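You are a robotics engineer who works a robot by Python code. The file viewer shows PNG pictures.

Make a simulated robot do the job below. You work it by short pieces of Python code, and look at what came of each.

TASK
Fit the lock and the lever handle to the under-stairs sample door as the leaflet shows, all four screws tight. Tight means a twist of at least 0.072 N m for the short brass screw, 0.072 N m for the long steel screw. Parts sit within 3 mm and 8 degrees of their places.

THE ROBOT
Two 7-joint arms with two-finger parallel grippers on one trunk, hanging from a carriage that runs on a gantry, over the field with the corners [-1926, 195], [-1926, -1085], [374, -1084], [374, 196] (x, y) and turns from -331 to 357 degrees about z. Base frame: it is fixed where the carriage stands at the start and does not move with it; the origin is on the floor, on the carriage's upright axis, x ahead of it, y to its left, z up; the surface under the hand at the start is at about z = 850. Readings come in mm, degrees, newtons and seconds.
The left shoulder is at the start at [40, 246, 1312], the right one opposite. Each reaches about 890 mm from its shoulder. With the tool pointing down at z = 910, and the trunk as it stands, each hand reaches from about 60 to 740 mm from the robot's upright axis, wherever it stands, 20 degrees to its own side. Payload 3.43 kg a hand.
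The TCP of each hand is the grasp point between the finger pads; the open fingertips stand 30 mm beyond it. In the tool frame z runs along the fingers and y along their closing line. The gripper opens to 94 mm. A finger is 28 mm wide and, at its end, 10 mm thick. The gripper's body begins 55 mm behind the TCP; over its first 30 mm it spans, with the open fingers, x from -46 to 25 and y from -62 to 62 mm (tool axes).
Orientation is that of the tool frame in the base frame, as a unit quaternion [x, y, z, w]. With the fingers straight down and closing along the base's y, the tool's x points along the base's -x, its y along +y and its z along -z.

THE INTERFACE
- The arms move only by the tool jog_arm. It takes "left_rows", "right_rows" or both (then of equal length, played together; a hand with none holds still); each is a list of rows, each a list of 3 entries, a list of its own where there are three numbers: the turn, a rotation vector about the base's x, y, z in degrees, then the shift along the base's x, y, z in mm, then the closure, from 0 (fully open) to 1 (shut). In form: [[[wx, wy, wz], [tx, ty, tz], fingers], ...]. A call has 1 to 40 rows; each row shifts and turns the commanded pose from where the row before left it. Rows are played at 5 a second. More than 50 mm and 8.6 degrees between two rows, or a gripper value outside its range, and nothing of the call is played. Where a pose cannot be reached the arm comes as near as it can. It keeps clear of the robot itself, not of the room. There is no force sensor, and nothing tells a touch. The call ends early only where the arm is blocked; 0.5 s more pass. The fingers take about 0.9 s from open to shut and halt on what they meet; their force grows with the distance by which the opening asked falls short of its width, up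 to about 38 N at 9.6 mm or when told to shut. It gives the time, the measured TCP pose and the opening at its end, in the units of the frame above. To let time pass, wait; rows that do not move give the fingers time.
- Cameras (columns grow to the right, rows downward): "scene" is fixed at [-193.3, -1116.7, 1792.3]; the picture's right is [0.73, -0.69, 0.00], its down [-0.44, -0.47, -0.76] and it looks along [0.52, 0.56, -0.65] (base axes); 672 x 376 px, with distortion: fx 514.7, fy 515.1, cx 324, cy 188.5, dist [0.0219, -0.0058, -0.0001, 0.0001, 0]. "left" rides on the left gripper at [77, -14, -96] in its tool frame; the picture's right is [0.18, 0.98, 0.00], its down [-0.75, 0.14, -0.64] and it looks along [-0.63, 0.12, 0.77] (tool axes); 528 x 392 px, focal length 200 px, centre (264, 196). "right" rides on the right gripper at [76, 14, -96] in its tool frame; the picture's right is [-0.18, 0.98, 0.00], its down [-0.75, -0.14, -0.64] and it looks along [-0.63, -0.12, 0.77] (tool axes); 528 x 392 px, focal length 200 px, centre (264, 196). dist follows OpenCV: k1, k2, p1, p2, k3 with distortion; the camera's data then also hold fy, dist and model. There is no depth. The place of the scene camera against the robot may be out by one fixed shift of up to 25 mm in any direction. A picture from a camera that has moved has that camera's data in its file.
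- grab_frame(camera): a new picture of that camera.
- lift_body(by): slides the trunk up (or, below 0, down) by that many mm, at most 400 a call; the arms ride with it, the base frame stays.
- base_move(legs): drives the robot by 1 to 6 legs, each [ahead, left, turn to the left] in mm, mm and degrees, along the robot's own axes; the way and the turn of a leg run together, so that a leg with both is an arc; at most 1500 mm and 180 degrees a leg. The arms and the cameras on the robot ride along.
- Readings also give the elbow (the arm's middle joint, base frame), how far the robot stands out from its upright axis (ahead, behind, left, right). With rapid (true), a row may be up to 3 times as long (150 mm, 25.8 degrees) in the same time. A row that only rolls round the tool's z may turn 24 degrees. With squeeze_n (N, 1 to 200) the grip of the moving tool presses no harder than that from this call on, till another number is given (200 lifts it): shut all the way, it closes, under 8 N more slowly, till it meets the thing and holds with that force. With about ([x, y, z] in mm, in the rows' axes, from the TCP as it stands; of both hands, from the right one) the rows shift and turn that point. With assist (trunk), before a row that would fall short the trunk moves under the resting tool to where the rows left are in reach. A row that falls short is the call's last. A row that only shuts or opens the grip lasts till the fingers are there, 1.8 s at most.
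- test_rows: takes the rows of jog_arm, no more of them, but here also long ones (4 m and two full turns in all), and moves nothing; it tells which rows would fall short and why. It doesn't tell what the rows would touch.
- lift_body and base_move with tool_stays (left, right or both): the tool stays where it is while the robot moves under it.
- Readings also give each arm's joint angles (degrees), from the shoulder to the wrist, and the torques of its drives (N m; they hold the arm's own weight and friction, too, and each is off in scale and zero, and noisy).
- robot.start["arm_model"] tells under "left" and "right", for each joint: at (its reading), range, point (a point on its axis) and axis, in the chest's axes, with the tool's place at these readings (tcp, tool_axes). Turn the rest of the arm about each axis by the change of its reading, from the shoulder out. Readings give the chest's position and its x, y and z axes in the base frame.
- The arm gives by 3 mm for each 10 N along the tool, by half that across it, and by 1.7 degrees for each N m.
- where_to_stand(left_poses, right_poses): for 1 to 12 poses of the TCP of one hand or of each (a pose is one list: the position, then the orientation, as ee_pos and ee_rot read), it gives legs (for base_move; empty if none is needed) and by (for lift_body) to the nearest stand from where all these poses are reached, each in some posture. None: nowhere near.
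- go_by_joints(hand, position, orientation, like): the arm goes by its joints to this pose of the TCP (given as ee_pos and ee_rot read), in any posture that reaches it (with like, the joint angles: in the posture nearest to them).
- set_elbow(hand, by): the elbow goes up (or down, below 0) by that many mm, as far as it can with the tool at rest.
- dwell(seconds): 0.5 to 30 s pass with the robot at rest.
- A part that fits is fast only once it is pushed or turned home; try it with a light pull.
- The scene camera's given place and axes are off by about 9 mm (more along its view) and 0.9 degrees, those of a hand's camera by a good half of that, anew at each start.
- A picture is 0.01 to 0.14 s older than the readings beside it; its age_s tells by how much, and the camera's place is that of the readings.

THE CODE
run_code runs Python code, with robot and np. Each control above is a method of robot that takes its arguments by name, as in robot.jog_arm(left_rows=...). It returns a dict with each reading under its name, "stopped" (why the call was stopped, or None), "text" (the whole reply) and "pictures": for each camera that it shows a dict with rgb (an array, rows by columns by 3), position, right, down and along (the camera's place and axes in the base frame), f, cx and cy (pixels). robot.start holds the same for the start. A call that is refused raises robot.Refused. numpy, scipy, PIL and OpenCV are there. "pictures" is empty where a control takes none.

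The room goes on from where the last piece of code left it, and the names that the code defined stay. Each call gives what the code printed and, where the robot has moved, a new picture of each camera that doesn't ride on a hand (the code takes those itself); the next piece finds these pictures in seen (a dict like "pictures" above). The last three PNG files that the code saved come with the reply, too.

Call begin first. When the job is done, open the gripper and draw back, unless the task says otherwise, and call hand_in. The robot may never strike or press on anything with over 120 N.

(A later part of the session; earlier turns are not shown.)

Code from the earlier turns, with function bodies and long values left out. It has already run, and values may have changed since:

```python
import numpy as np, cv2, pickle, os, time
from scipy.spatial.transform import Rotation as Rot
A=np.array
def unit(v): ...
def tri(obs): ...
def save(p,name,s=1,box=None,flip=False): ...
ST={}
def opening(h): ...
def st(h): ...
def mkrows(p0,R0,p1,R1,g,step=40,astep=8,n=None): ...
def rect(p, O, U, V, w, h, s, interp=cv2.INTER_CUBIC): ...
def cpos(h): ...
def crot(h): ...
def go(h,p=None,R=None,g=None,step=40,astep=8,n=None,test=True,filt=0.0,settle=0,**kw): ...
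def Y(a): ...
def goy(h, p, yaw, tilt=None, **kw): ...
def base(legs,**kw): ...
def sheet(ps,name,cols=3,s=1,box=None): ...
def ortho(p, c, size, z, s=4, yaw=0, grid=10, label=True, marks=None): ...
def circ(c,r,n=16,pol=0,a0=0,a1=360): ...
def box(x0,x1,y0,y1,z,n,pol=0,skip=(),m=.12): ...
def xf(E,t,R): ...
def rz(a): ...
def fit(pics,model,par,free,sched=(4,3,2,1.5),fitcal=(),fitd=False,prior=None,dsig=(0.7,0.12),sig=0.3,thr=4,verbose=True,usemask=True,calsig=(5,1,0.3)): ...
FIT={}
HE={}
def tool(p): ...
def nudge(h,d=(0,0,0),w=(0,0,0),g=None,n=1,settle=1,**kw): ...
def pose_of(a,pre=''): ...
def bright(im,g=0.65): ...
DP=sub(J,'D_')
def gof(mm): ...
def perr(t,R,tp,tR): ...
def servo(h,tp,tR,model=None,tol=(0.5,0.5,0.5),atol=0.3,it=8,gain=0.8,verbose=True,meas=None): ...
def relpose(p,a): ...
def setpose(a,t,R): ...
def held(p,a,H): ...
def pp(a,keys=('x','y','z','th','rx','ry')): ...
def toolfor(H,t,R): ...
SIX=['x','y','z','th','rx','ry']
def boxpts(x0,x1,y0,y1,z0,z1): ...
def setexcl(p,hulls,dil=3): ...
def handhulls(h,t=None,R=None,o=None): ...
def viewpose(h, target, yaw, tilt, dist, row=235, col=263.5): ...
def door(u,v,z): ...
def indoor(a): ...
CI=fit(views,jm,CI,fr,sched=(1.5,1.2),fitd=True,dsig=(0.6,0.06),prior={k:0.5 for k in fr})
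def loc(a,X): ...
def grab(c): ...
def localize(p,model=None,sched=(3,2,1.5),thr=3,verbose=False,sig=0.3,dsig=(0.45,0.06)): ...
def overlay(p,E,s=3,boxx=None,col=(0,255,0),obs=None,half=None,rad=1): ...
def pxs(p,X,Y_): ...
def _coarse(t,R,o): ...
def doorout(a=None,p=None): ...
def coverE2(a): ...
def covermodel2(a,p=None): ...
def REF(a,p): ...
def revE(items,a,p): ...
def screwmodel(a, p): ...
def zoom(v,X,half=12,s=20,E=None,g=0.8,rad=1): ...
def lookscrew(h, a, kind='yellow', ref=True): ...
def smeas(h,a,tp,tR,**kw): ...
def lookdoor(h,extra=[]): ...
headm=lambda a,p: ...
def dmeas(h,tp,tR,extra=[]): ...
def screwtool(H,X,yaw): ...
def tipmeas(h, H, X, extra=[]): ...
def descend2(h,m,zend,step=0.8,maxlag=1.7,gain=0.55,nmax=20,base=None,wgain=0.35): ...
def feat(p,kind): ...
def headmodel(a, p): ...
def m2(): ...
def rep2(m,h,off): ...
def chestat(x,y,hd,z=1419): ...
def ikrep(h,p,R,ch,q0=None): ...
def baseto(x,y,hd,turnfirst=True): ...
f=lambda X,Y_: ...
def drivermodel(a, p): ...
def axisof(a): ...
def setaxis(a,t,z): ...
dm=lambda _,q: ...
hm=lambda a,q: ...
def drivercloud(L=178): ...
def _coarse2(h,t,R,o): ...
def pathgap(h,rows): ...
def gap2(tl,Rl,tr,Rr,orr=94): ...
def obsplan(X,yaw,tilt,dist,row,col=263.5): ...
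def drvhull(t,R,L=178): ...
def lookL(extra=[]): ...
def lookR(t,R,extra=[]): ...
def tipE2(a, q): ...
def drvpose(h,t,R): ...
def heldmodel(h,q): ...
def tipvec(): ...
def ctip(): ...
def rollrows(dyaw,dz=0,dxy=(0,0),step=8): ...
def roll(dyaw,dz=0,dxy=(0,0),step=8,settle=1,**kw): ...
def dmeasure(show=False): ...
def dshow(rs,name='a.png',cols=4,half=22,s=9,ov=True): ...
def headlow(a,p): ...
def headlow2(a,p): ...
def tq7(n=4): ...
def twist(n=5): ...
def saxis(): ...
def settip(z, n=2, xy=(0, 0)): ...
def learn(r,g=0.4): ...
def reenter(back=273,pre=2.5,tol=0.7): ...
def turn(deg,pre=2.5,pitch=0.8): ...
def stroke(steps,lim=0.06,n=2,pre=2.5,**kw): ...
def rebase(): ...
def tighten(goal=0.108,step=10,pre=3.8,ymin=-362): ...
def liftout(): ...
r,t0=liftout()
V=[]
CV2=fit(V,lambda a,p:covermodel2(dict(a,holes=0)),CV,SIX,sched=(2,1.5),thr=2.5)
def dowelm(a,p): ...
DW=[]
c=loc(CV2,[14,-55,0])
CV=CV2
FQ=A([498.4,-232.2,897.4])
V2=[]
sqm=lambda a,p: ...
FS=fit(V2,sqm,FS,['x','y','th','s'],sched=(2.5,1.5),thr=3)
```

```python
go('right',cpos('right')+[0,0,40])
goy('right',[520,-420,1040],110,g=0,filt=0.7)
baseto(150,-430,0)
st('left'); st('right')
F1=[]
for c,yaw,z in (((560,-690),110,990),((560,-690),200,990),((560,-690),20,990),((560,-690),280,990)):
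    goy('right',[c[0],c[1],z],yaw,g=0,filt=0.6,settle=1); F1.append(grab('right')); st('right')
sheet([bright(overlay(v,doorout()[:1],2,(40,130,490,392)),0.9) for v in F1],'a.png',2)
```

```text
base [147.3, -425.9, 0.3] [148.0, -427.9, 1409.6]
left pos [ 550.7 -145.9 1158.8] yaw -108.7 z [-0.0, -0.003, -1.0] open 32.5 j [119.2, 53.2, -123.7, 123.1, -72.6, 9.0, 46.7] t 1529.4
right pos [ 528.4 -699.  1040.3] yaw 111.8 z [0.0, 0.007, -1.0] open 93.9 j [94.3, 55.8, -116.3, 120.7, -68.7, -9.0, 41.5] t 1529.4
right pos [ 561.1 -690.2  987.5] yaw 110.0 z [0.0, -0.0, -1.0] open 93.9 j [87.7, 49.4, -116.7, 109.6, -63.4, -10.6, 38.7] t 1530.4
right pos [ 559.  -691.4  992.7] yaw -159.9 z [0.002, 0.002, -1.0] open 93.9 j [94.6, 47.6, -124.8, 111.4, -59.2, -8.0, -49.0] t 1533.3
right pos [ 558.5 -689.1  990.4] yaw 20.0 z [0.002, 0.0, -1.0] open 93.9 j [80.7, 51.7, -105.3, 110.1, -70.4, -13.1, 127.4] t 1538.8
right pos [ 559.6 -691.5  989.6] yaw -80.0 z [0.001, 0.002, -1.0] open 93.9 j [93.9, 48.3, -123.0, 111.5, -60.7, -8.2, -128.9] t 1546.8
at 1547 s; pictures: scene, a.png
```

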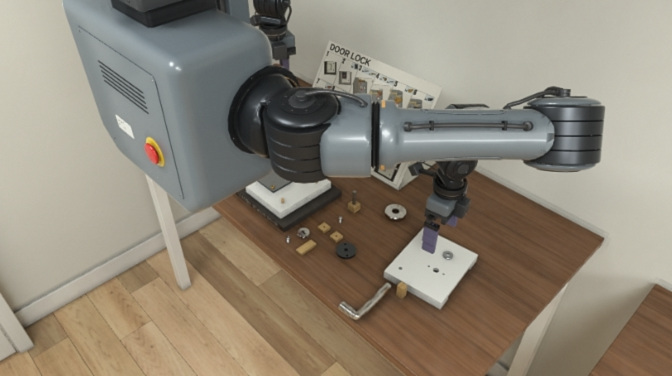

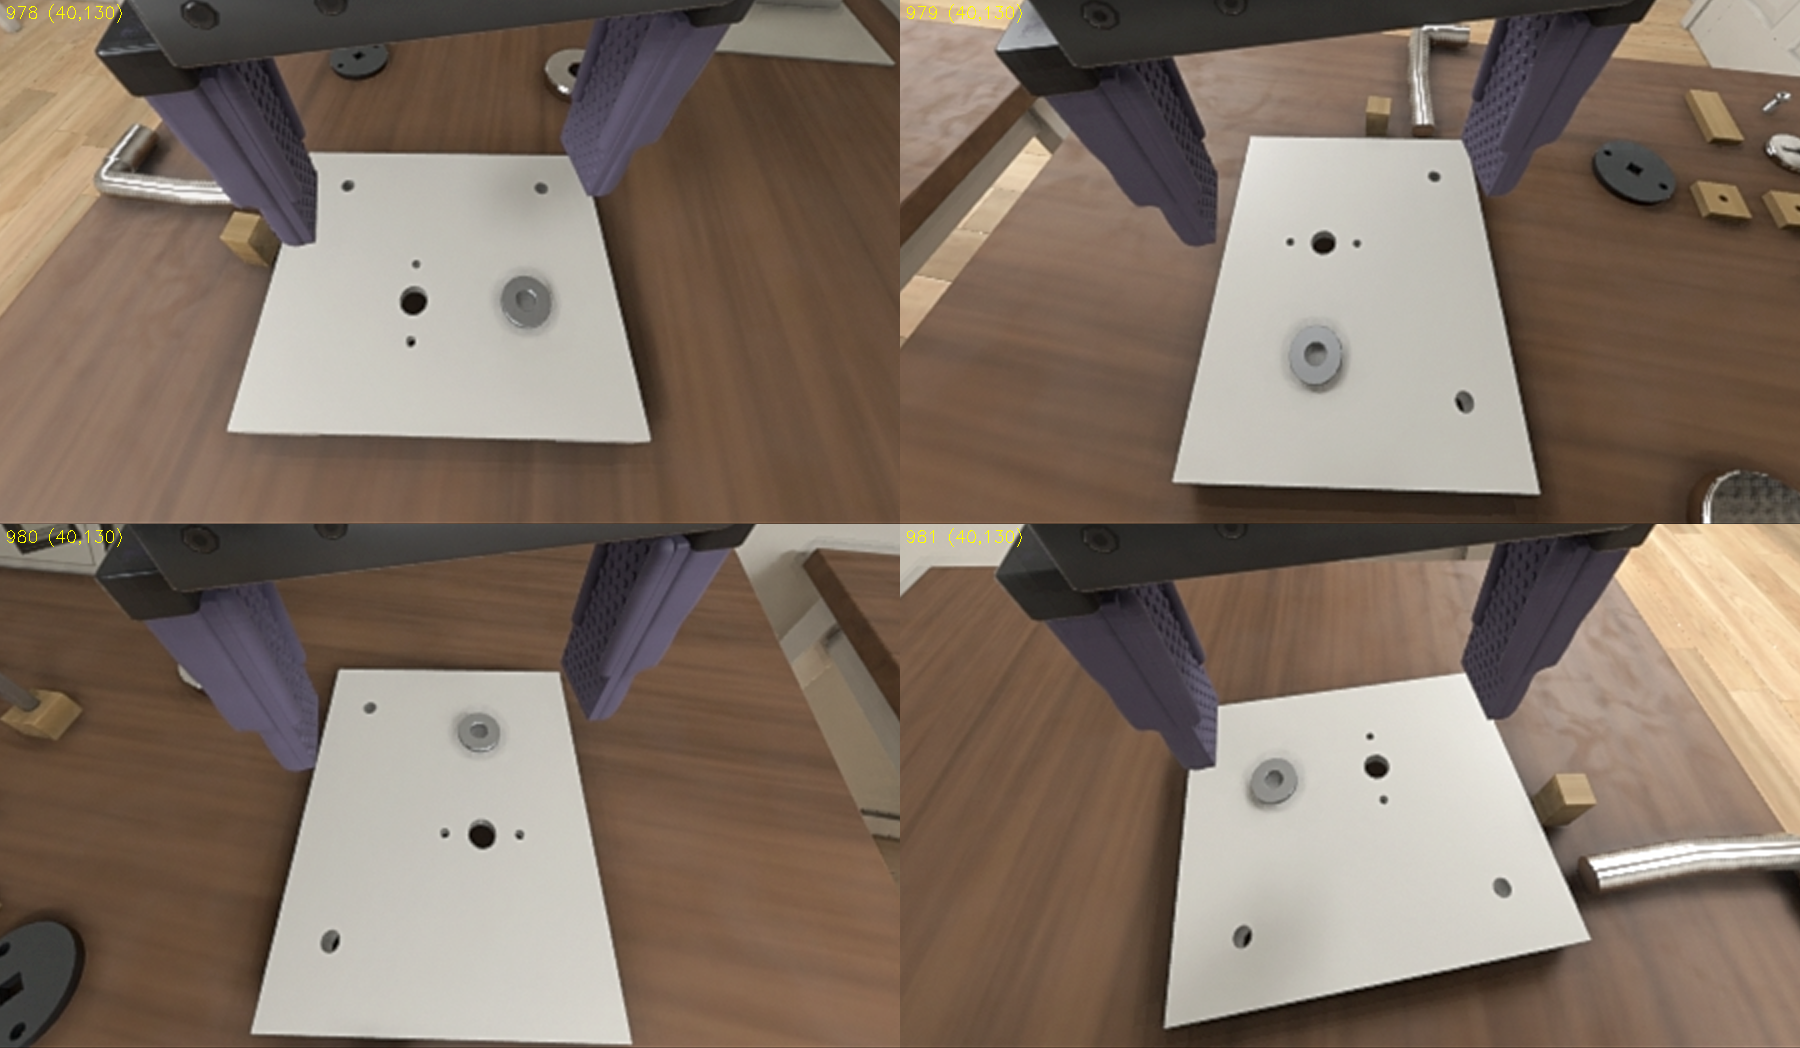

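```python
def pt(i,X,Y_): return (F1[i],*pxs(F1[i],X,Y_))
sp=tri([pt(0,413,300),pt(1,1323,242),pt(2,482,833),pt(3,1376,766)]); print('spindle',sp)
bo=tri([pt(0,527,299),pt(1,1315,352),pt(2,479,731),pt(3,1273,778)]); print('boss',bo)
d1=tri([pt(0,348,185),pt(1,1434,176),pt(2,331,941),pt(3,1502,887)]); d2=tri([pt(0,541,188),pt(1,1464,401),pt(2,370,708),pt(3,1242,936)]); print(d1,d2)
src='''
def faceE(a,parts='ohb'):
    L=a['L']/2; E=[]
    if 'o' in parts: E.append(box(-L,L,a['v0'],a['v1'],0,[20,16,20,16],pol=1))
    if 'h' in parts:
        E+=[circ([a['su'],a['sv'],0],a['sr'],12,pol=-1)]+[circ([a['su'],a['sv']+s*a['pd'],0],a['pr'],6,pol=-1) for s in(1,-1)]+[circ([s*a['du'],a['dv'],0],a['dr'],10,pol=-1) for s in(1,-1)]
    return np.vstack(E)
def bossE(a,p):
    t,R=pose_of(a); b=setpose({},t+R@A([a['bu'],a['bv'],0]),R); b['pol']=-1
    return revE([('far',a['bR'],a['bh'],80,8),('near',a['bR'],0,70,8)],b,p)
def facemodel(a,p=None,parts='ohb'):
    E=xf(faceE(a,parts),*pose_of(a))
    return np.vstack([E,bossE(a,p)]) if 'b' in parts and p is not None else E
'''
open('lib37.py','w').write(src); exec(src)
u=unit((d1[0]-d2[0])*[1,1,0]); th=np.degrees(np.arctan2(u[1],u[0]))%360; R_=rz(th); o=(d1[0]+d2[0])/2-R_@A([0,-123.1,0]); print(th,o,np.linalg.norm(d1[0]-d2[0]))
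su=R_.T@(sp[0]-o); bu=R_.T@(bo[0]-o); print(su,bu)
FC=dict(x=o[0],y=o[1],z=o[2],th=th,rx=0,ry=0,L=180,v0=-148,v1=0,su=su[0],sv=su[1],sr=7.5,pd=19,pr=2.5,du=60.2,dv=-123.1,dr=4.5,bu=bu[0],bv=bu[1],bh=max(3,bu[2]),bR=14)
FC=fit(F1,facemodel,FC,SIX+['L','v0','v1','su','sv','sr','pd','pr','du','dr','bu','bv','bh','bR'],sched=(4,3,2,1.5),fitd=True,thr=3)
sheet([bright(overlay(v,facemodel(FC,v),3,(130,170,400,392)),0.9) for v in F1],'a.png',2)
```

```text
spindle (array([ 544.81, -708.76,  872.68]), [0.23, 0.33, 0.91, 0.52])
boss (array([ 600.98, -700.25,  876.82]), [0.96, 0.55, 1.29, 0.83])
(array([ 489.17, -648.52,  872.65]), [0.53, 0.1, 1.13, 0.69]) (array([ 607.65, -630.49,  872.05]), [0.26, 0.15, 0.7, 0.83])
188.65362690777738 [ 566.93 -761.21  872.35] 119.84842220114109
[ 13.98 -55.17   0.33] [-42.83 -55.13   4.47]
n 507 med|r| 0.08 x=566.99(0.43) y=-761.14(0.49) z=872.76(1.13) th=188.64(0.06) rx=0.06(0.10) ry=0.01(0.09) L=180.16(0.88) v0=-148.31(0.14) v1=0.01(0.60) su=13.99(0.09) sv=-55.21(0.34) sr=6.98(0.06) pd=18.97(0.11) pr=2.09(0.05) du=59.87(0.30) dr=4.02(0.04) bu=-42.97(0.22) bv=-55.15(0.34) bh=2.79(0.28) bR=12.74(0.08)
at 1547 s; pictures: a.png
```

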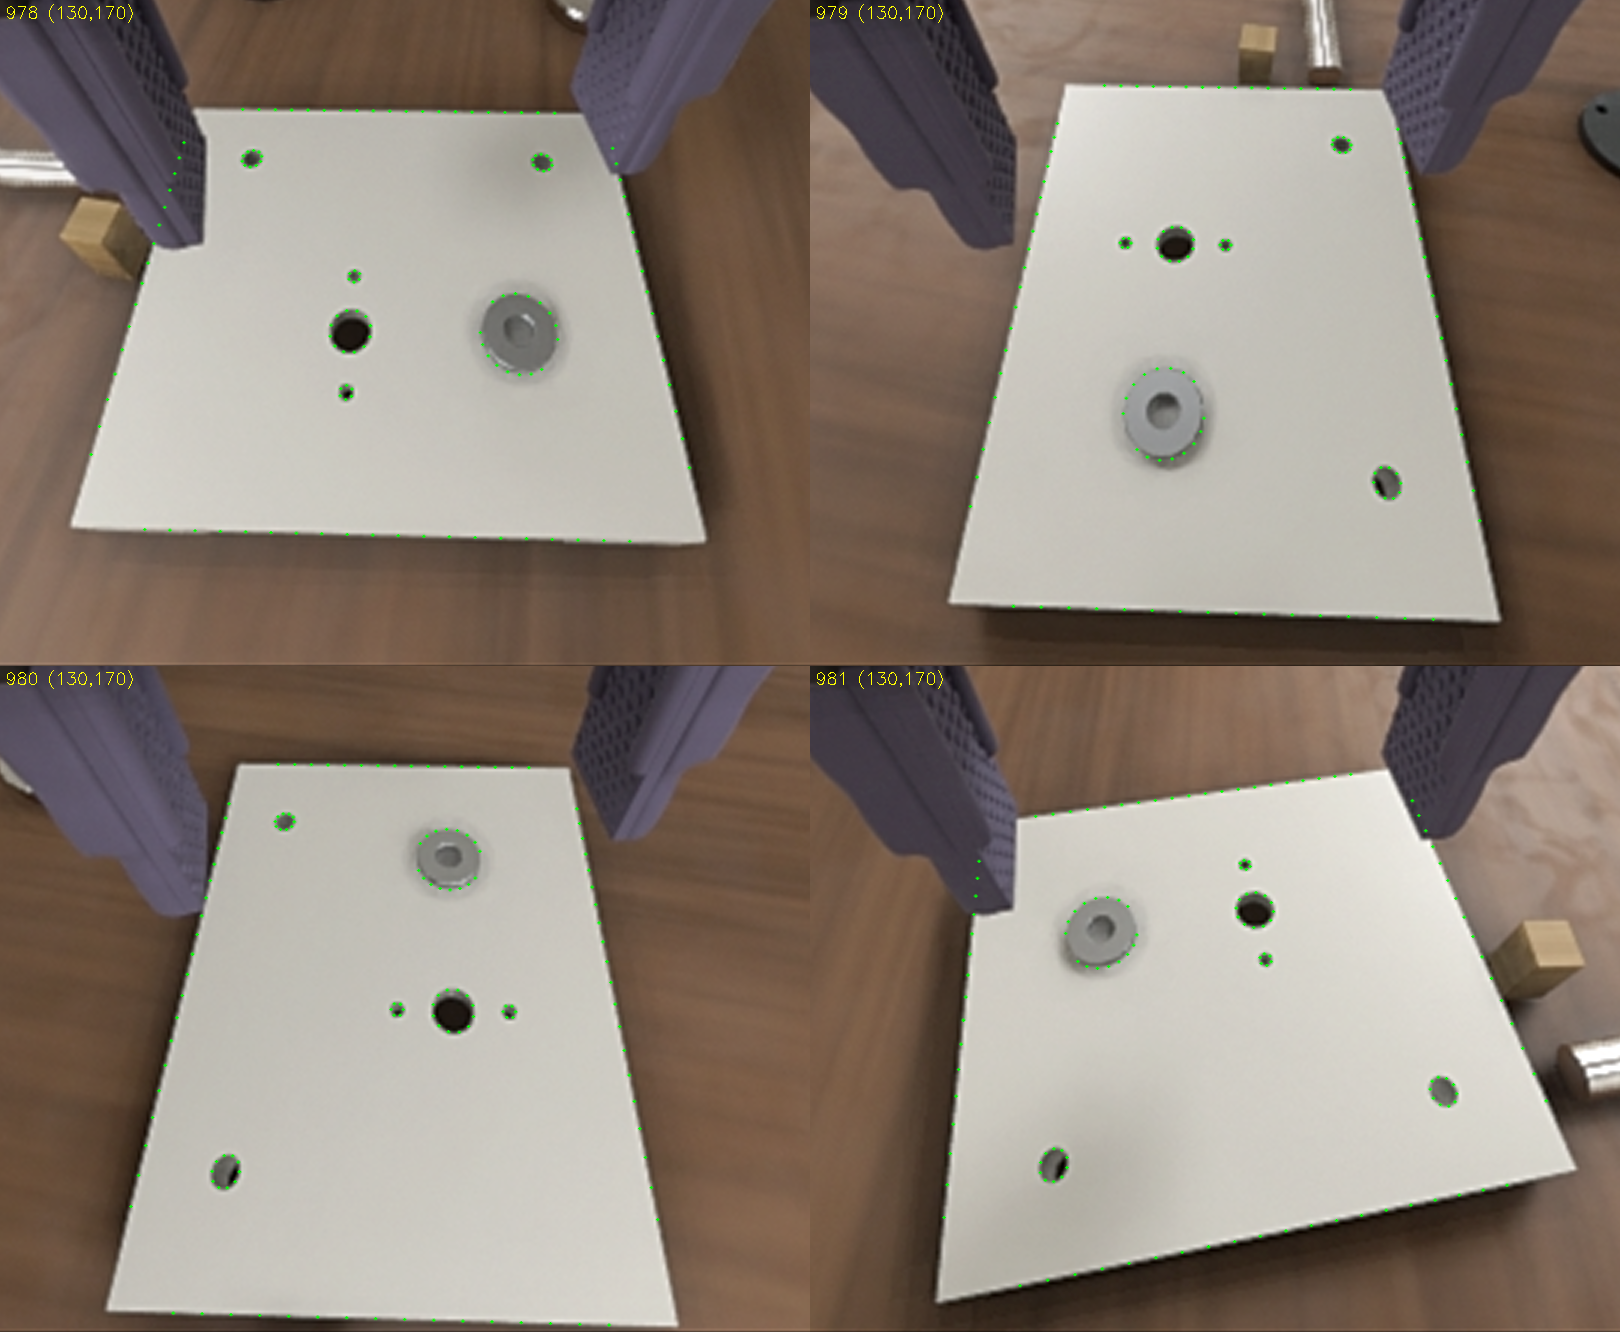

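```python
tg=loc(FC,[0,0,-11])
vp,vR=viewpose('right',tg,98,50,190,row=290); print(vp,_coarse(vp,vR.as_matrix(),94)[:,2].min())
goy('right',[560,-720,1020],98,filt=0.6)
go('right',vp,vR,settle=1); st('right')
q=grab('right'); localize(q,lambda _,p:facemodel(FC,p,'oh')); print(q['loc'])
t,R=pose_of(FC)
im=rect(q,t+R@A([100,0,10]),-R[:,0],A([0,0,-1]),200,40,8)
save(bright(im,0.6),'b.png')
save(bright(overlay(q,facemodel(FC,q),3,(110,180,430,350)),0.7),'a.png')
```

```text
[ 579.77 -806.67  941.75] 909.5251660158214
right pos [ 578.1 -805.4  942.1] yaw 98.5 z [-0.105, 0.757, -0.644] open 93.9 j [66.9, 60.1, -107.4, 67.8, -47.1, 52.4, 4.7] t 1554.3
(116, 0.08, [0.23, 0.2, 0.17])
at 1554 s; pictures: scene, b.png, a.png
```

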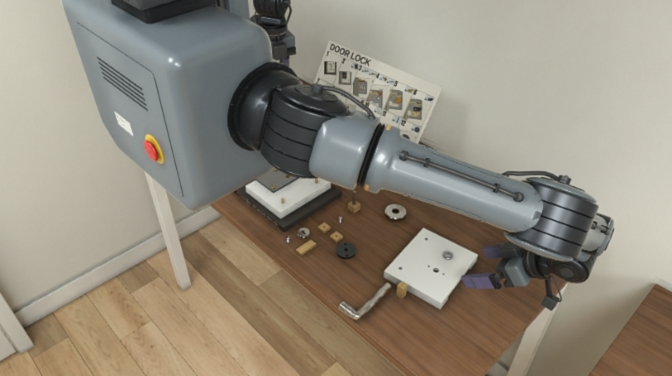

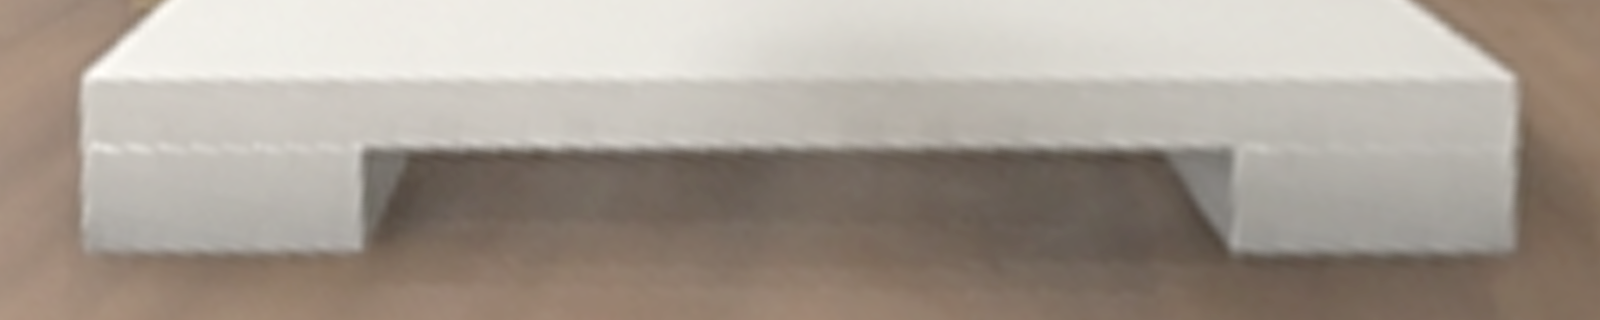

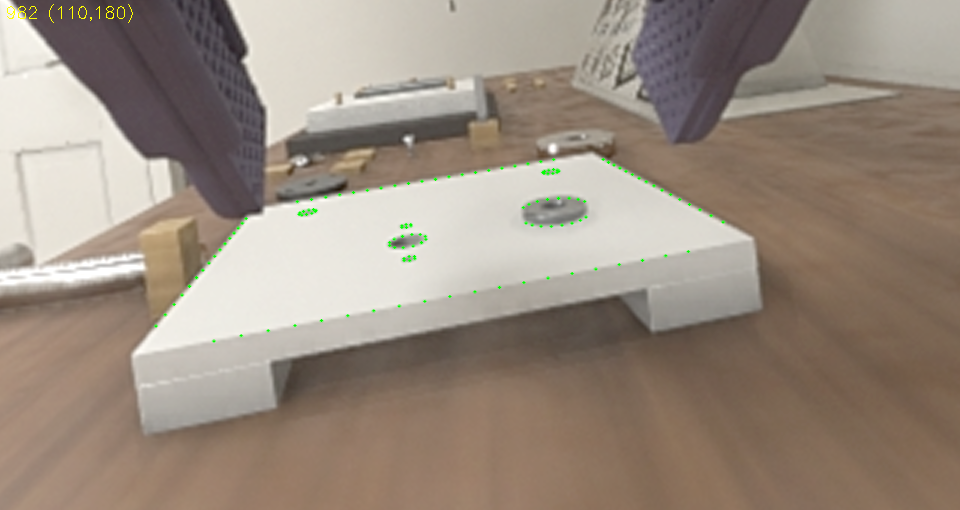

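```python
def boardm(a,p=None): 
    return xf(box(a['u0'],a['u1'],a['w0'],a['w1'],a['h'],[26,26,26,26],pol=-1,m=0.04),*pose_of(DP))
BD=dict(u0=-105,u1=105,w0=-178.3,w1=42.2,h=-23.4)
PB=V+V2
for v in PB: setexcl(v,[xf(boxpts(-90,90,-148,12,-23,9),*pose_of(DP))]+handhulls('right',*tool(v),v['open'])[:4],2)
BD=fit(PB,boardm,BD,['u0','u1','w0','w1','h'],sched=(3,2,1.5),thr=2)
print([ (len(x),round(float(np.median(np.abs(x))),2)) for x in FIT['res']])
for v in PB: v.pop('excl')
sheet([bright(overlay(v,boardm(BD),1.5,(0,130,528,392)),0.7) for v in PB[:6]],'b.png',2)
FC['bh']=4; FC['bR']=13
bc=loc(FC,[FC['bu'],FC['bv'],0]); psi=FC['th']+58; print(bc,psi)
go('right',[570,-760,1010],Y(110),filt=0.6)
goy('right',bc+[0,0,70],psi,g=gof(38),filt=0.6,settle=1)
def fmeas(tp,tR):
    def m():
        p=grab('right'); setexcl(p,handhulls('right',*tool(p))[:4],1); localize(p,lambda _,q:facemodel(FC,q,'oh')); p.pop('excl'); t,R=tool(p); e,w=perr(t,R,tp,tR); return p,e,w
    return m
go('right',bc+[0,0,38],Y(psi),settle=1)
p,e,w=servo('right',None,None,meas=fmeas(bc+[0,0,38],Y(psi)),tol=(0.5,0.5,0.8),atol=0.3,verbose=2)
save(bright(overlay(p,facemodel(FC,p),2),0.9),'a.png'); st('right')
```

```text
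n 135 med|r| 0.15 u0=-105.05(0.05) u1=104.98(0.15) w0=-177.88(0.07) w1=41.83(0.10) h=-22.52(0.13)
numpy/_core/fromnumeric.py:3860: RuntimeWarning: Mean of empty slice.
  return _methods._mean(a, axis=axis, dtype=dtype,
numpy/_core/_methods.py:144: RuntimeWarning: invalid value encountered in scalar divide
  ret = ret.dtype.type(ret / rcount)
[(32, 0.14), (9, 0.15), (42, 0.16), (0, nan), (12, 0.2), (28, 0.13), (12, 0.19)]
[ 601.19 -700.16  872.82] 246.6371303665769
servo 0 e [-0.62  1.01 -2.18] w [ 0.07 -0.05  0.02] (83, 0.06, [0.11, 0.15, 0.14]) id 983
servo 1 e [-0.87  0.14  1.97] w [ 0.09 -0.02  0.03] (79, 0.08, [0.1, 0.14, 0.14]) id 984
servo 2 e [ 1.05 -1.16  0.1 ] w [ 0.09 -0.02  0.03] (76, 0.09, [0.11, 0.14, 0.14]) id 985
servo 3 e [-0.22  0.04  0.03] w [ 0.05 -0.    0.07] (80, 0.08, [0.11, 0.14, 0.14]) id 986
right pos [ 600.2 -699.   909.8] yaw -113.4 z [0.0, 0.0, -1.0] open 38.0 j [83.0, 40.8, -123.9, 92.5, -51.8, -6.8, -105.0] t 1563.0
at 1563 s; pictures: scene, b.png, a.png
```

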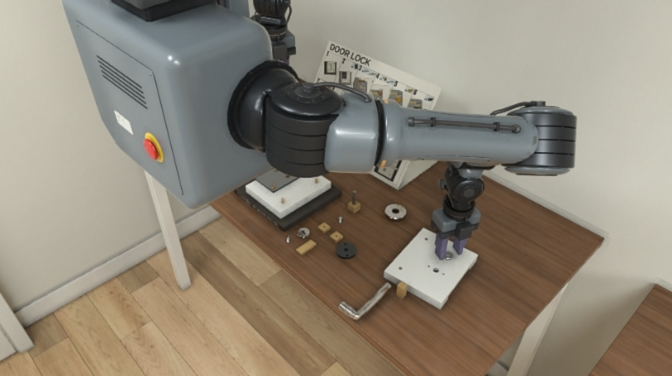

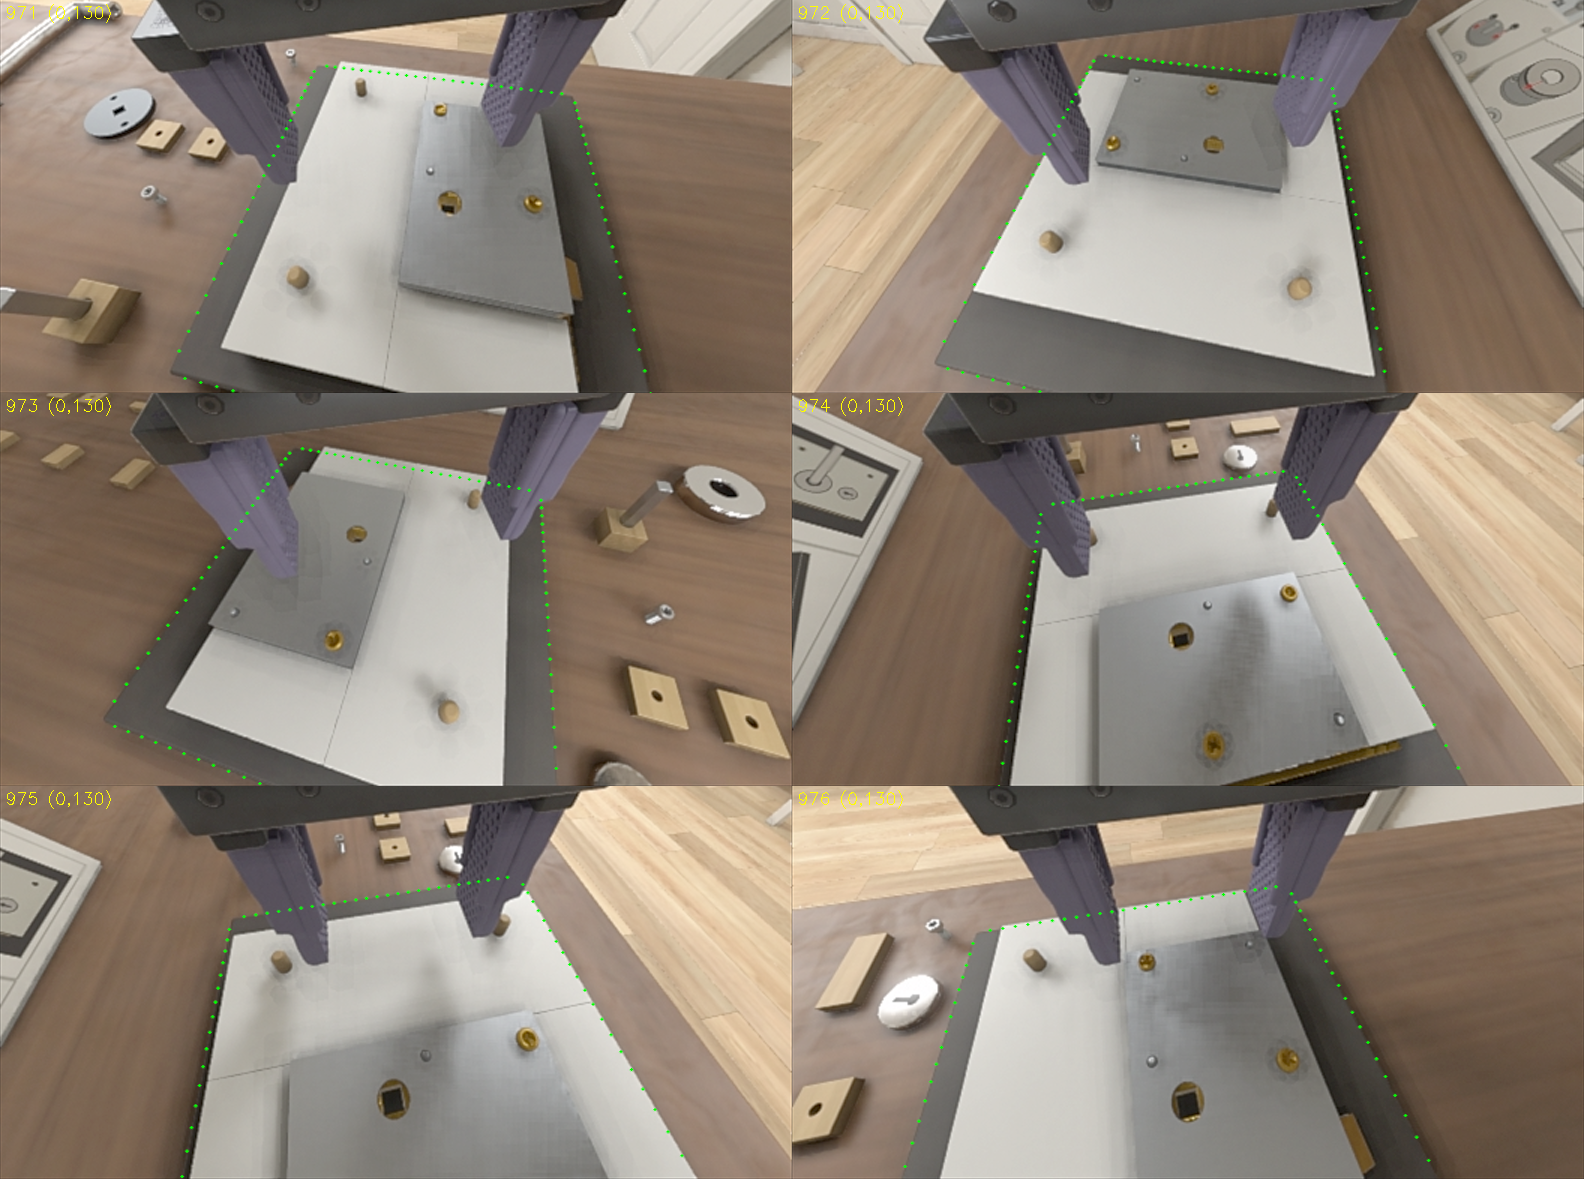

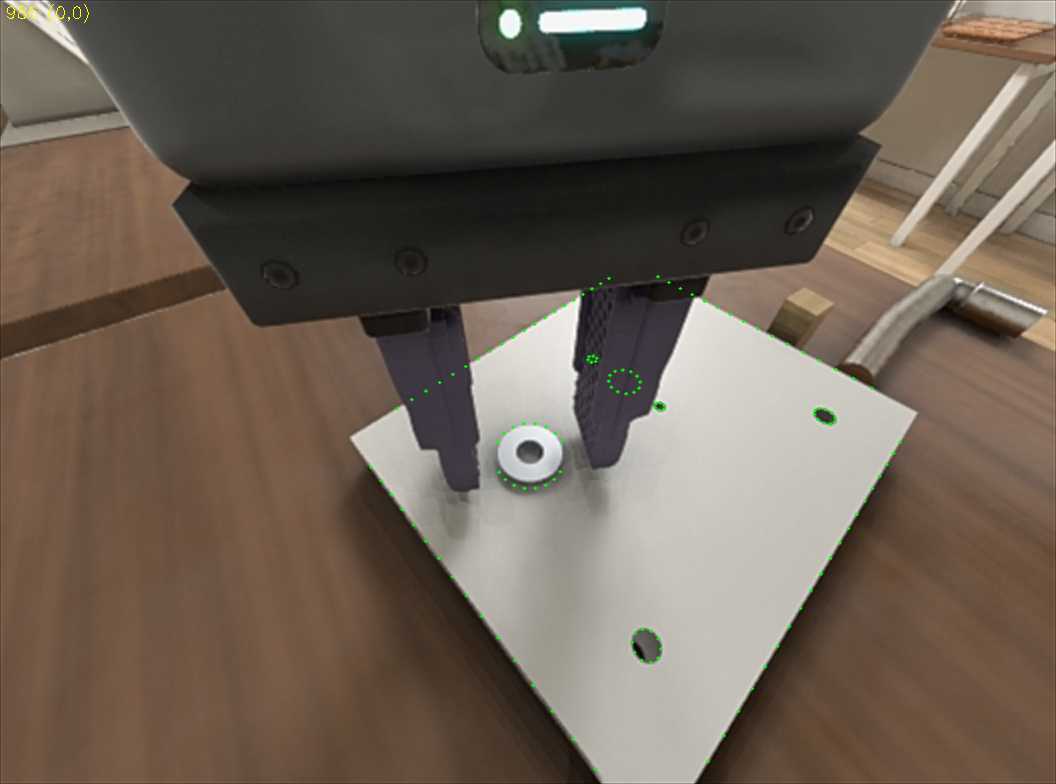

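```python
m=fmeas(bc+[0,0,30],Y(psi))
nudge('right',[0,0,-6],n=2,g=gof(32))
offs=[]
for k in range(7):
    p,e,w=m(); z=tool(p)[0][2]; o=z-cpos('right')[2]; offs.append(o); print(k,e,w,'off %.2f'%o,A(ST['right_joint torques'])[[0,2,3]])
    if -e[2]<0.5 and o-np.median(offs[:2])>0.8: break
    nudge('right',[0.5*e[0],0.5*e[1],-0.7],0.3*w)
tq0=A(ST['right_joint torques'])
nudge('right',g=1,settle=2,squeeze_n=200); print(opening('right'))
p1,e,w=m(); HF0=relpose(p1,FC); print(HF0[0],e,w)
nudge('right',[0,0,7],n=5,settle=2)
p2=grab('right'); setexcl(p2,handhulls('right',*tool(p2))[:4],1)
a=fit([p2],lambda a,q:facemodel(a,q,'oh'),held(p2,FC,HF0),SIX,sched=(5,3,2,1.5),thr=3)
HF=relpose(p2,a); print(opening('right'),HF[0],np.degrees(Rot.from_matrix(HF[1]@HF0[1].T).as_rotvec()),[round(loc(a,[u,v,-22])[2]-850.8,1) for u in(-90,90) for v in(0,-148)])
save(bright(overlay(p2,facemodel(held(p2,FC,HF0),p2),2),0.9),'a.png')
```

```text
0 [-0.24 -1.47 -1.2 ] [ 0.   -0.07  0.07] off -0.28 [19.24  7.01  0.02]
1 [-0.97 -0.66 -0.25] [ 0.03 -0.01  0.06] off -0.53 [19.08  7.03 -0.01]
2 [-0.55 -0.25 -0.06] [0.   0.01 0.06] off -0.02 [18.14  6.33 -0.17]
3 [-0.53 -0.22 -0.02] [-0.04  0.07  0.04] off 0.64 [17.49  5.7  -0.43]
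24.4
[-69.54  -7.22  30.03] [-0.04  0.03  0.01] [-0.    0.    0.03]
n 80 med|r| 0.14 x=565.55(0.07) y=-761.89(0.05) z=878.99(0.16) th=-171.48(0.04) rx=0.37(0.11) ry=-0.12(0.07)
24.4 [-69.45  -6.97  30.03] [0.04 0.15 0.06] [np.float64(6.5), np.float64(7.4), np.float64(5.9), np.float64(6.8)]
at 1568 s; pictures: scene, a.png
```

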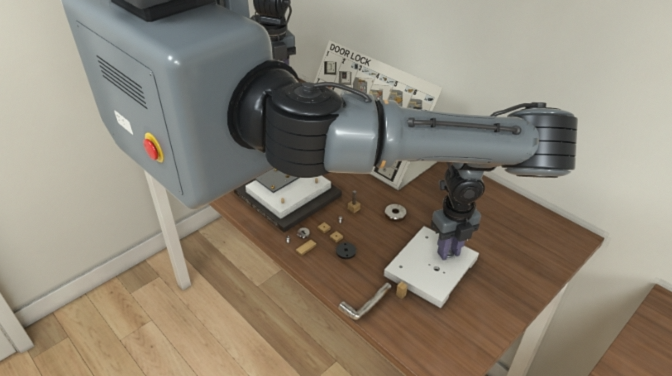

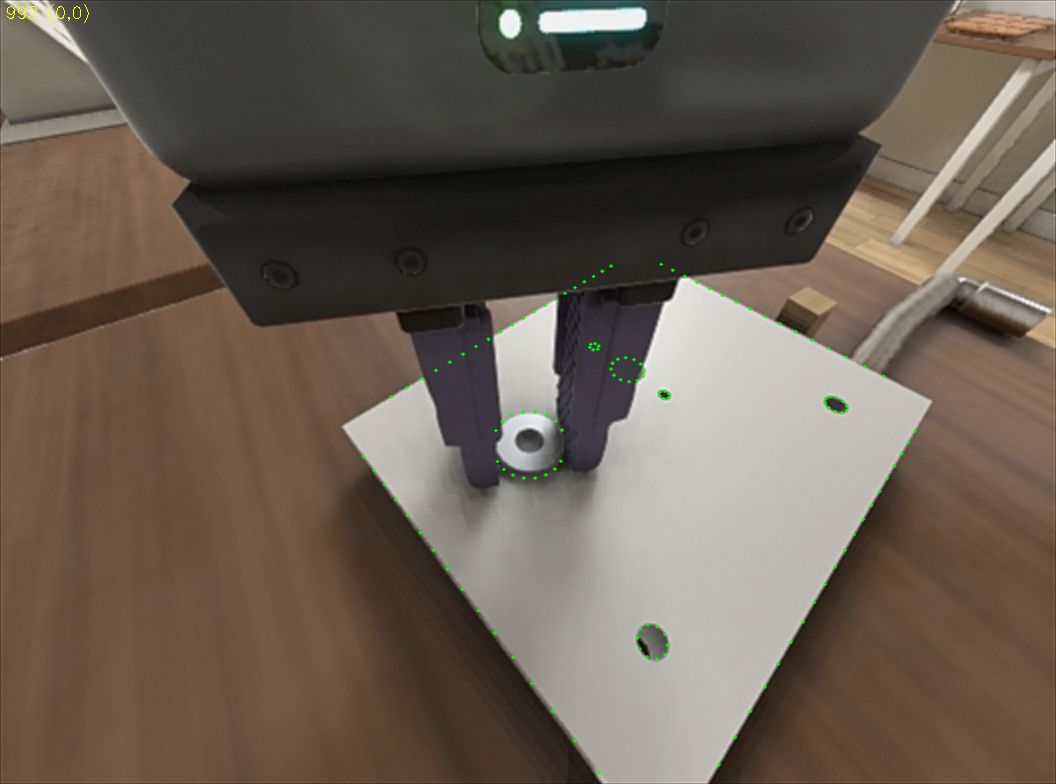

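```python
def facehand(H,verbose=True):
    p=grab('right'); setexcl(p,handhulls('right',*tool(p))[:4],1)
    a=fit([p],lambda a,q:facemodel(a,q,'oh'),held(p,FC,H),SIX,sched=(3,2,1.5),thr=3,verbose=False); p.pop('excl')
    H2=relpose(p,a)
    if verbose: print(opening('right'),H2[0],np.degrees(Rot.from_matrix(H2[1]@HF0[1].T).as_rotvec()),'n',FIT['n'],'%.2f'%FIT['med'])
    return p,a,H2
goy('left',[480,130,1160],-110,filt=0.7); st('left')
p,a,HF=facehand(HF)
go('right',cpos('right')+[0,0,35],step=6,settle=1)
p,a,HF=facehand(HF)
goy('right',None,150,astep=3,settle=1)
p,a,HF=facehand(HF)
goy('right',None,58.15,astep=3,settle=1)
p,a,HF=facehand(HF); print(pp(a))
save(bright(overlay(p,facemodel(a,p),2),0.9),'a.png')
```

```text
Traceback (most recent call last):
  File "code181", line 7, in <module>
    goy('left',[480,130,1160],-110,filt=0.7); st('left')
    ~~~^^^^^^^^^^^^^^^^^^^^^^^^^^^^^^^^^^^^^
RuntimeError: left hand would fall short: row 6, 7, 8 (row 6: joint 3, 5 at its end (1 is at the shoulder); short by 35.0 mm and 0.0 degrees; another posture of the arm reaches the last pose; with assist the robot looks for a place from which the rows are in reach)
at 1568 s; pictures: scene
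```

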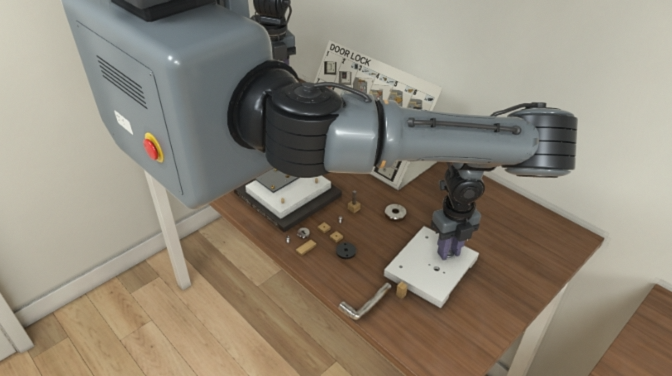

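```python
for P_ in ([560,40,1130],[560,80,1100],[520,100,1090],[560,120,1080],[600,60,1100]):
    rows=mkrows(cpos('left'),crot('left'),P_,crot('left'),1)
    print(P_,robot.test_rows(left_rows=rows)['text'][:110])
```

```text
[560, 40, 1130] every row is in reach
[560, 80, 1100] every row is in reach
[520, 100, 1090] every row is in reach
[560, 120, 1080] every row is in reach
[600, 60, 1100] every row is in reach
at 1568 s; pictures: scene
```

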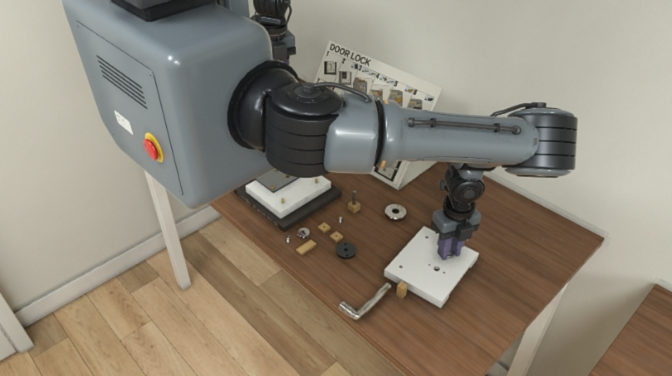

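```python
go('left',[560,60,1120],filt=0.7); st('left')
p,a,HF=facehand(HF)
go('right',cpos('right')+[0,0,35],step=6,settle=1)
p,a,HF=facehand(HF)
goy('right',None,150,astep=3,settle=1)
p,a,HF=facehand(HF)
goy('right',None,58.15,astep=3,settle=1)
p,a,HF=facehand(HF); print(pp(a))
save(bright(overlay(p,facemodel(a,p),2),0.9),'a.png')
```

```text
left pos [ 559.1   61.1 1116. ] yaw -108.9 z [0.002, -0.003, -1.0] open 32.5 j [121.3, 73.9, -132.9, 102.5, -75.8, 5.4, 6.6] t 1569.8
24.4 [-69.48  -7.01  30.04] [0.03 0.15 0.05] n 80 0.14
24.4 [-69.33  -6.63  30.01] [0.11 0.14 0.01] n 80 0.16
24.4 [-69.24  -6.56  29.85] [ 0.13 -0.03 -0.03] n 80 0.11
24.4 [-69.28  -6.52  29.88] [ 0.13 -0.   -0.04] n 80 0.10
x=641.91 y=-646.67 z=913.85 th=0.46 rx=-0.10 ry=-0.24
at 1585 s; pictures: scene, a.png
```

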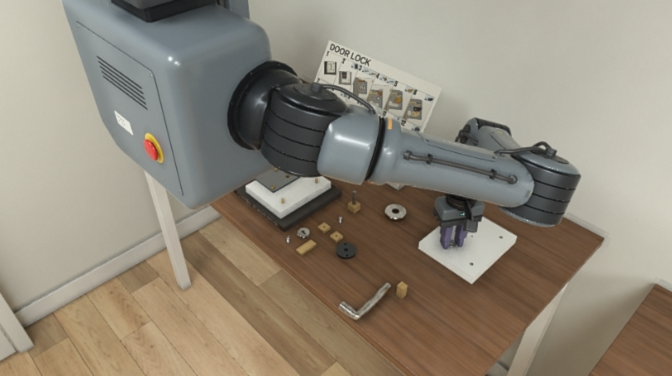

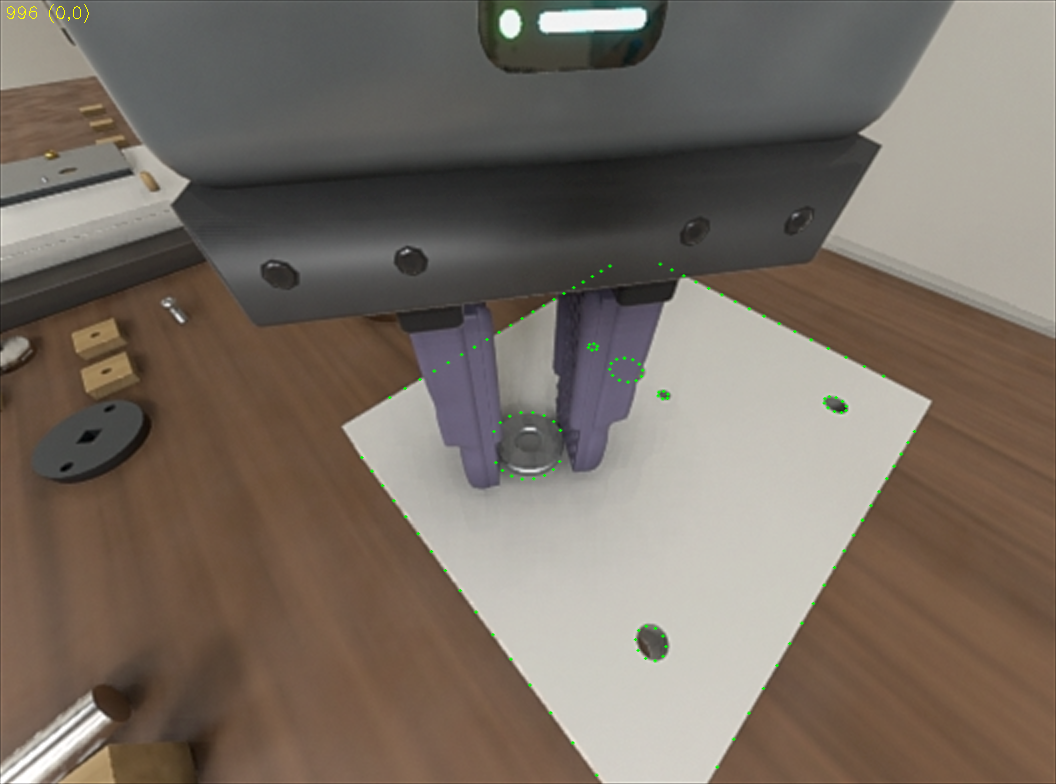

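```python
go('right',[cpos('right')[0],cpos('right')[1],997],step=8)
tp,tR=toolfor(HF,door(0,0,22+30),pose_of(DP)[1]); print(tp)
go('right',[tp[0],-560,997],step=12)
go('right',[tp[0],tp[1],997],tR,step=12,settle=1)
go('right',tp,tR,step=6,settle=1); st('right')
FH=[boxpts(-90.2,90.2,-148.3,0.1,-22,0)]
def faceloc(HF):
    p,a,H=facehand(HF,False)
    setexcl(p,[xf(FH[0],*pose_of(a)),xf(boxpts(-90,90,-148,0,-23,0),*pose_of(DP))]+handhulls('right',*tool(p))[:4],2)
    localize(p,lambda _,q:boardm(BD),sched=(4,2.5,1.5),thr=2,dsig=(0.6,0.06)); p.pop('excl')
    a=held(p,FC,H); p['part']=a; return p,a,H
p,a,HF=faceloc(HF); print(p['loc'],p['d'],indoor(a))
save(bright(overlay(p,np.vstack([boardm(BD),facemodel(a,p)]),2),0.8),'a.png')
```

```text
[ 442.64 -231.9   973.88]
right pos [ 442.8 -234.2  971.2] yaw 58.5 z [0.002, 0.001, -1.0] open 24.4 j [70.8, -23.3, -105.0, 70.0, -77.1, -14.3, 126.1] t 1598.1
(36, 0.1, [0.2, 0.25, 0.34]) [-0.16 -0.59 -0.41 -0.02 -0.03 -0.06] (array([ 0.78, -2.52, 50.34]), array([-0.1 , -0.18,  0.34]))
at 1598 s; pictures: scene, a.png
```

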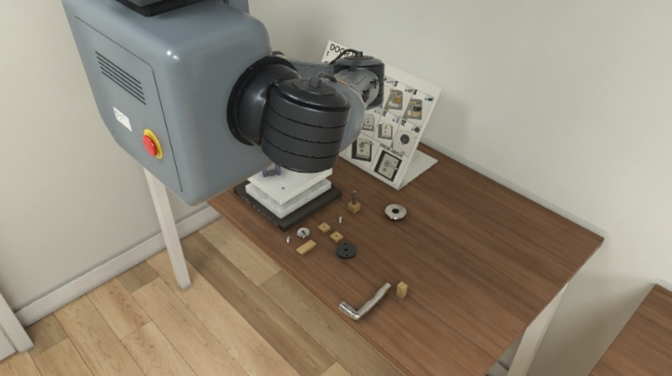

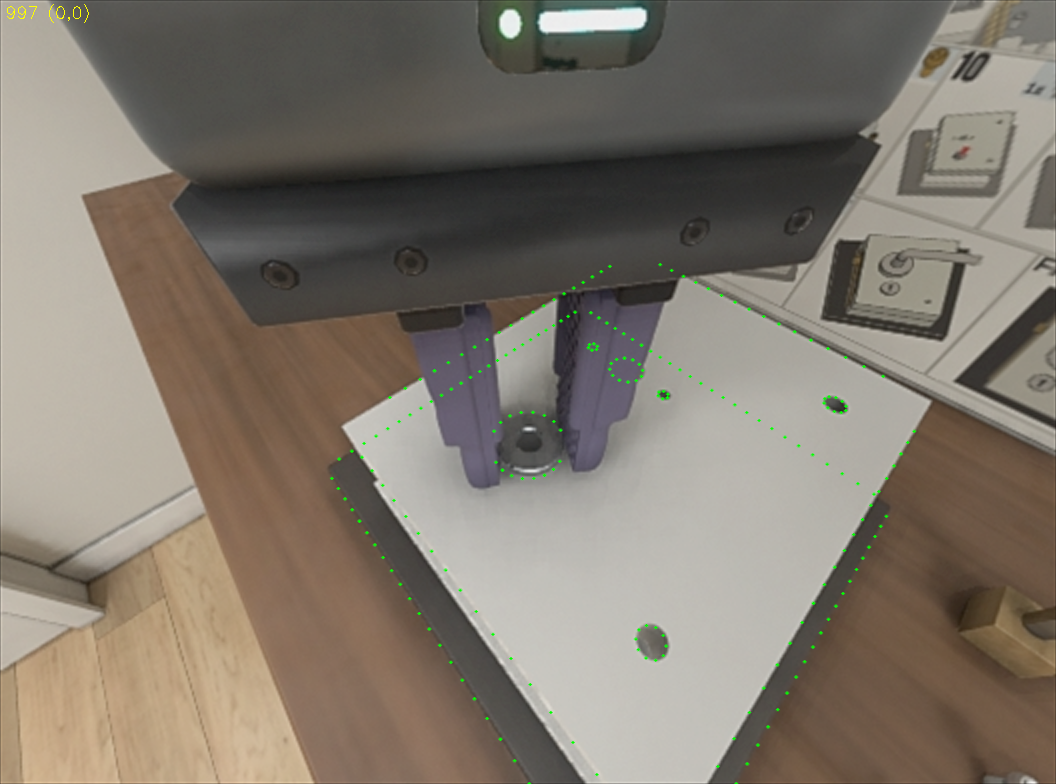

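```python
print(ST['left_elbow'])
go('right',cpos('right')+[0,0,12],step=6)
base([[0,220,0]],tool_stays='right'); st('right'); st('left'); print(ST['left_elbow'])
p,a,HF=faceloc(HF); print(p['loc'],p['d'],indoor(a))
```

```text
[296.2, 142.0, 1458.0]
base [145.0, -206.3, 1.0] [145.8, -207.4, 1411.0]
right pos [ 443.  -230.8  984.5] yaw 58.9 z [0.001, -0.002, -1.0] open 24.4 j [74.1, 14.1, -105.3, 113.4, -78.4, -21.8, 131.2] t 1604.1
left pos [ 553.6  283.7 1116.5] yaw -108.4 z [0.001, -0.002, -1.0] open 32.5 j [121.7, 73.6, -134.1, 102.5, -74.8, 5.5, 6.9] t 1604.1
[288.0, 361.2, 1453.4]
(39, 0.09, [0.21, 0.26, 0.35]) [-0.58 -0.42 -0.28 -0.    0.   -0.08] (array([-0.29,  2.06, 63.34]), array([-0.14, -0.22,  0.76]))
at 1604 s; pictures: scene
```

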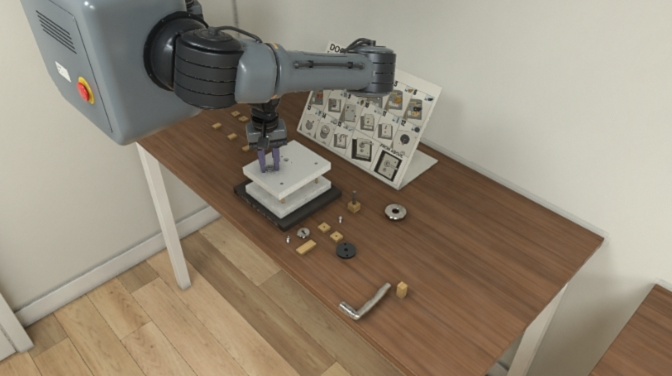

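```python
def facem(zt,du=-0.25,dv=-0.1):
    def m():
        global HF
        p,a,HF=faceloc(HF); t,R=pose_of(a); Rt=pose_of(DP)[1]@rz(-0.05); w=np.degrees(Rot.from_matrix(Rt@R.T).as_rotvec())
        k=loc(a,[0,-100,-22]); e=door(du,-100+dv,zt)-k; p['tip']=k-door(du,-100+dv,0); p['z']=p['tip'][2]
        return p,e-np.cross(np.radians(w),k-tool(p)[0]),w
    return m
m=facem(17.5)
p,e,w=m(); nudge('right',e+[0,0,2],w,n=5)
p,e,w=servo('right',None,None,meas=m,tol=(0.4,0.4,0.8),atol=0.25,verbose=2,it=10,gain=0.7)
a=p['part']; print(indoor(a),[ (loc(a,[s*60,-123.1,-22])-pose_of(d)[0]) for s,d in zip((1,-1),DW)])
E=np.vstack([circ(loc(DW[1],[0,0,14]),2.7,12),circ(loc(a,[-60,-123.1,-22]),4.1,24)])
sheet([zoom(p,loc(a,[-60,-123.1,-8]),16,18,E=E,g=0.6),zoom(p,loc(a,[-60,-123.1,-8]),16,18,g=0.6)],'a.png',2)
```

```text
servo 0 e [ 1.52 -1.06 -2.74] w [-0.13  0.17 -0.32] (38, 0.08, [0.19, 0.23, 0.26]) id 1000
servo 1 e [ 1.4  -1.13  0.16] w [0.32 0.48 0.05] (38, 0.12, [0.18, 0.23, 0.26]) id 1001
servo 2 e [ 0.6   0.61 -0.03] w [0.19 0.17 0.09] (39, 0.07, [0.19, 0.23, 0.25]) id 1002
servo 3 e [0.31 0.1  0.92] w [-0.07 -0.11  0.1 ] (40, 0.1, [0.18, 0.23, 0.25]) id 1003
servo 4 e [ 0.36  0.72 -0.12] w [-0.03  0.02  0.04] (39, 0.09, [0.19, 0.23, 0.25]) id 1004
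servo 5 e [ 0.09 -0.21 -0.5 ] w [ 0.1  -0.05  0.06] (38, 0.11, [0.19, 0.23, 0.25]) id 1005
(array([-0.22,  0.02, 39.86]), array([-0.1 ,  0.06, -0.11])) [array([-0.51, -0.05, 18.02]), array([-0.09, -0.03, 18.14])]
at 1609 s; pictures: scene, a.png
```

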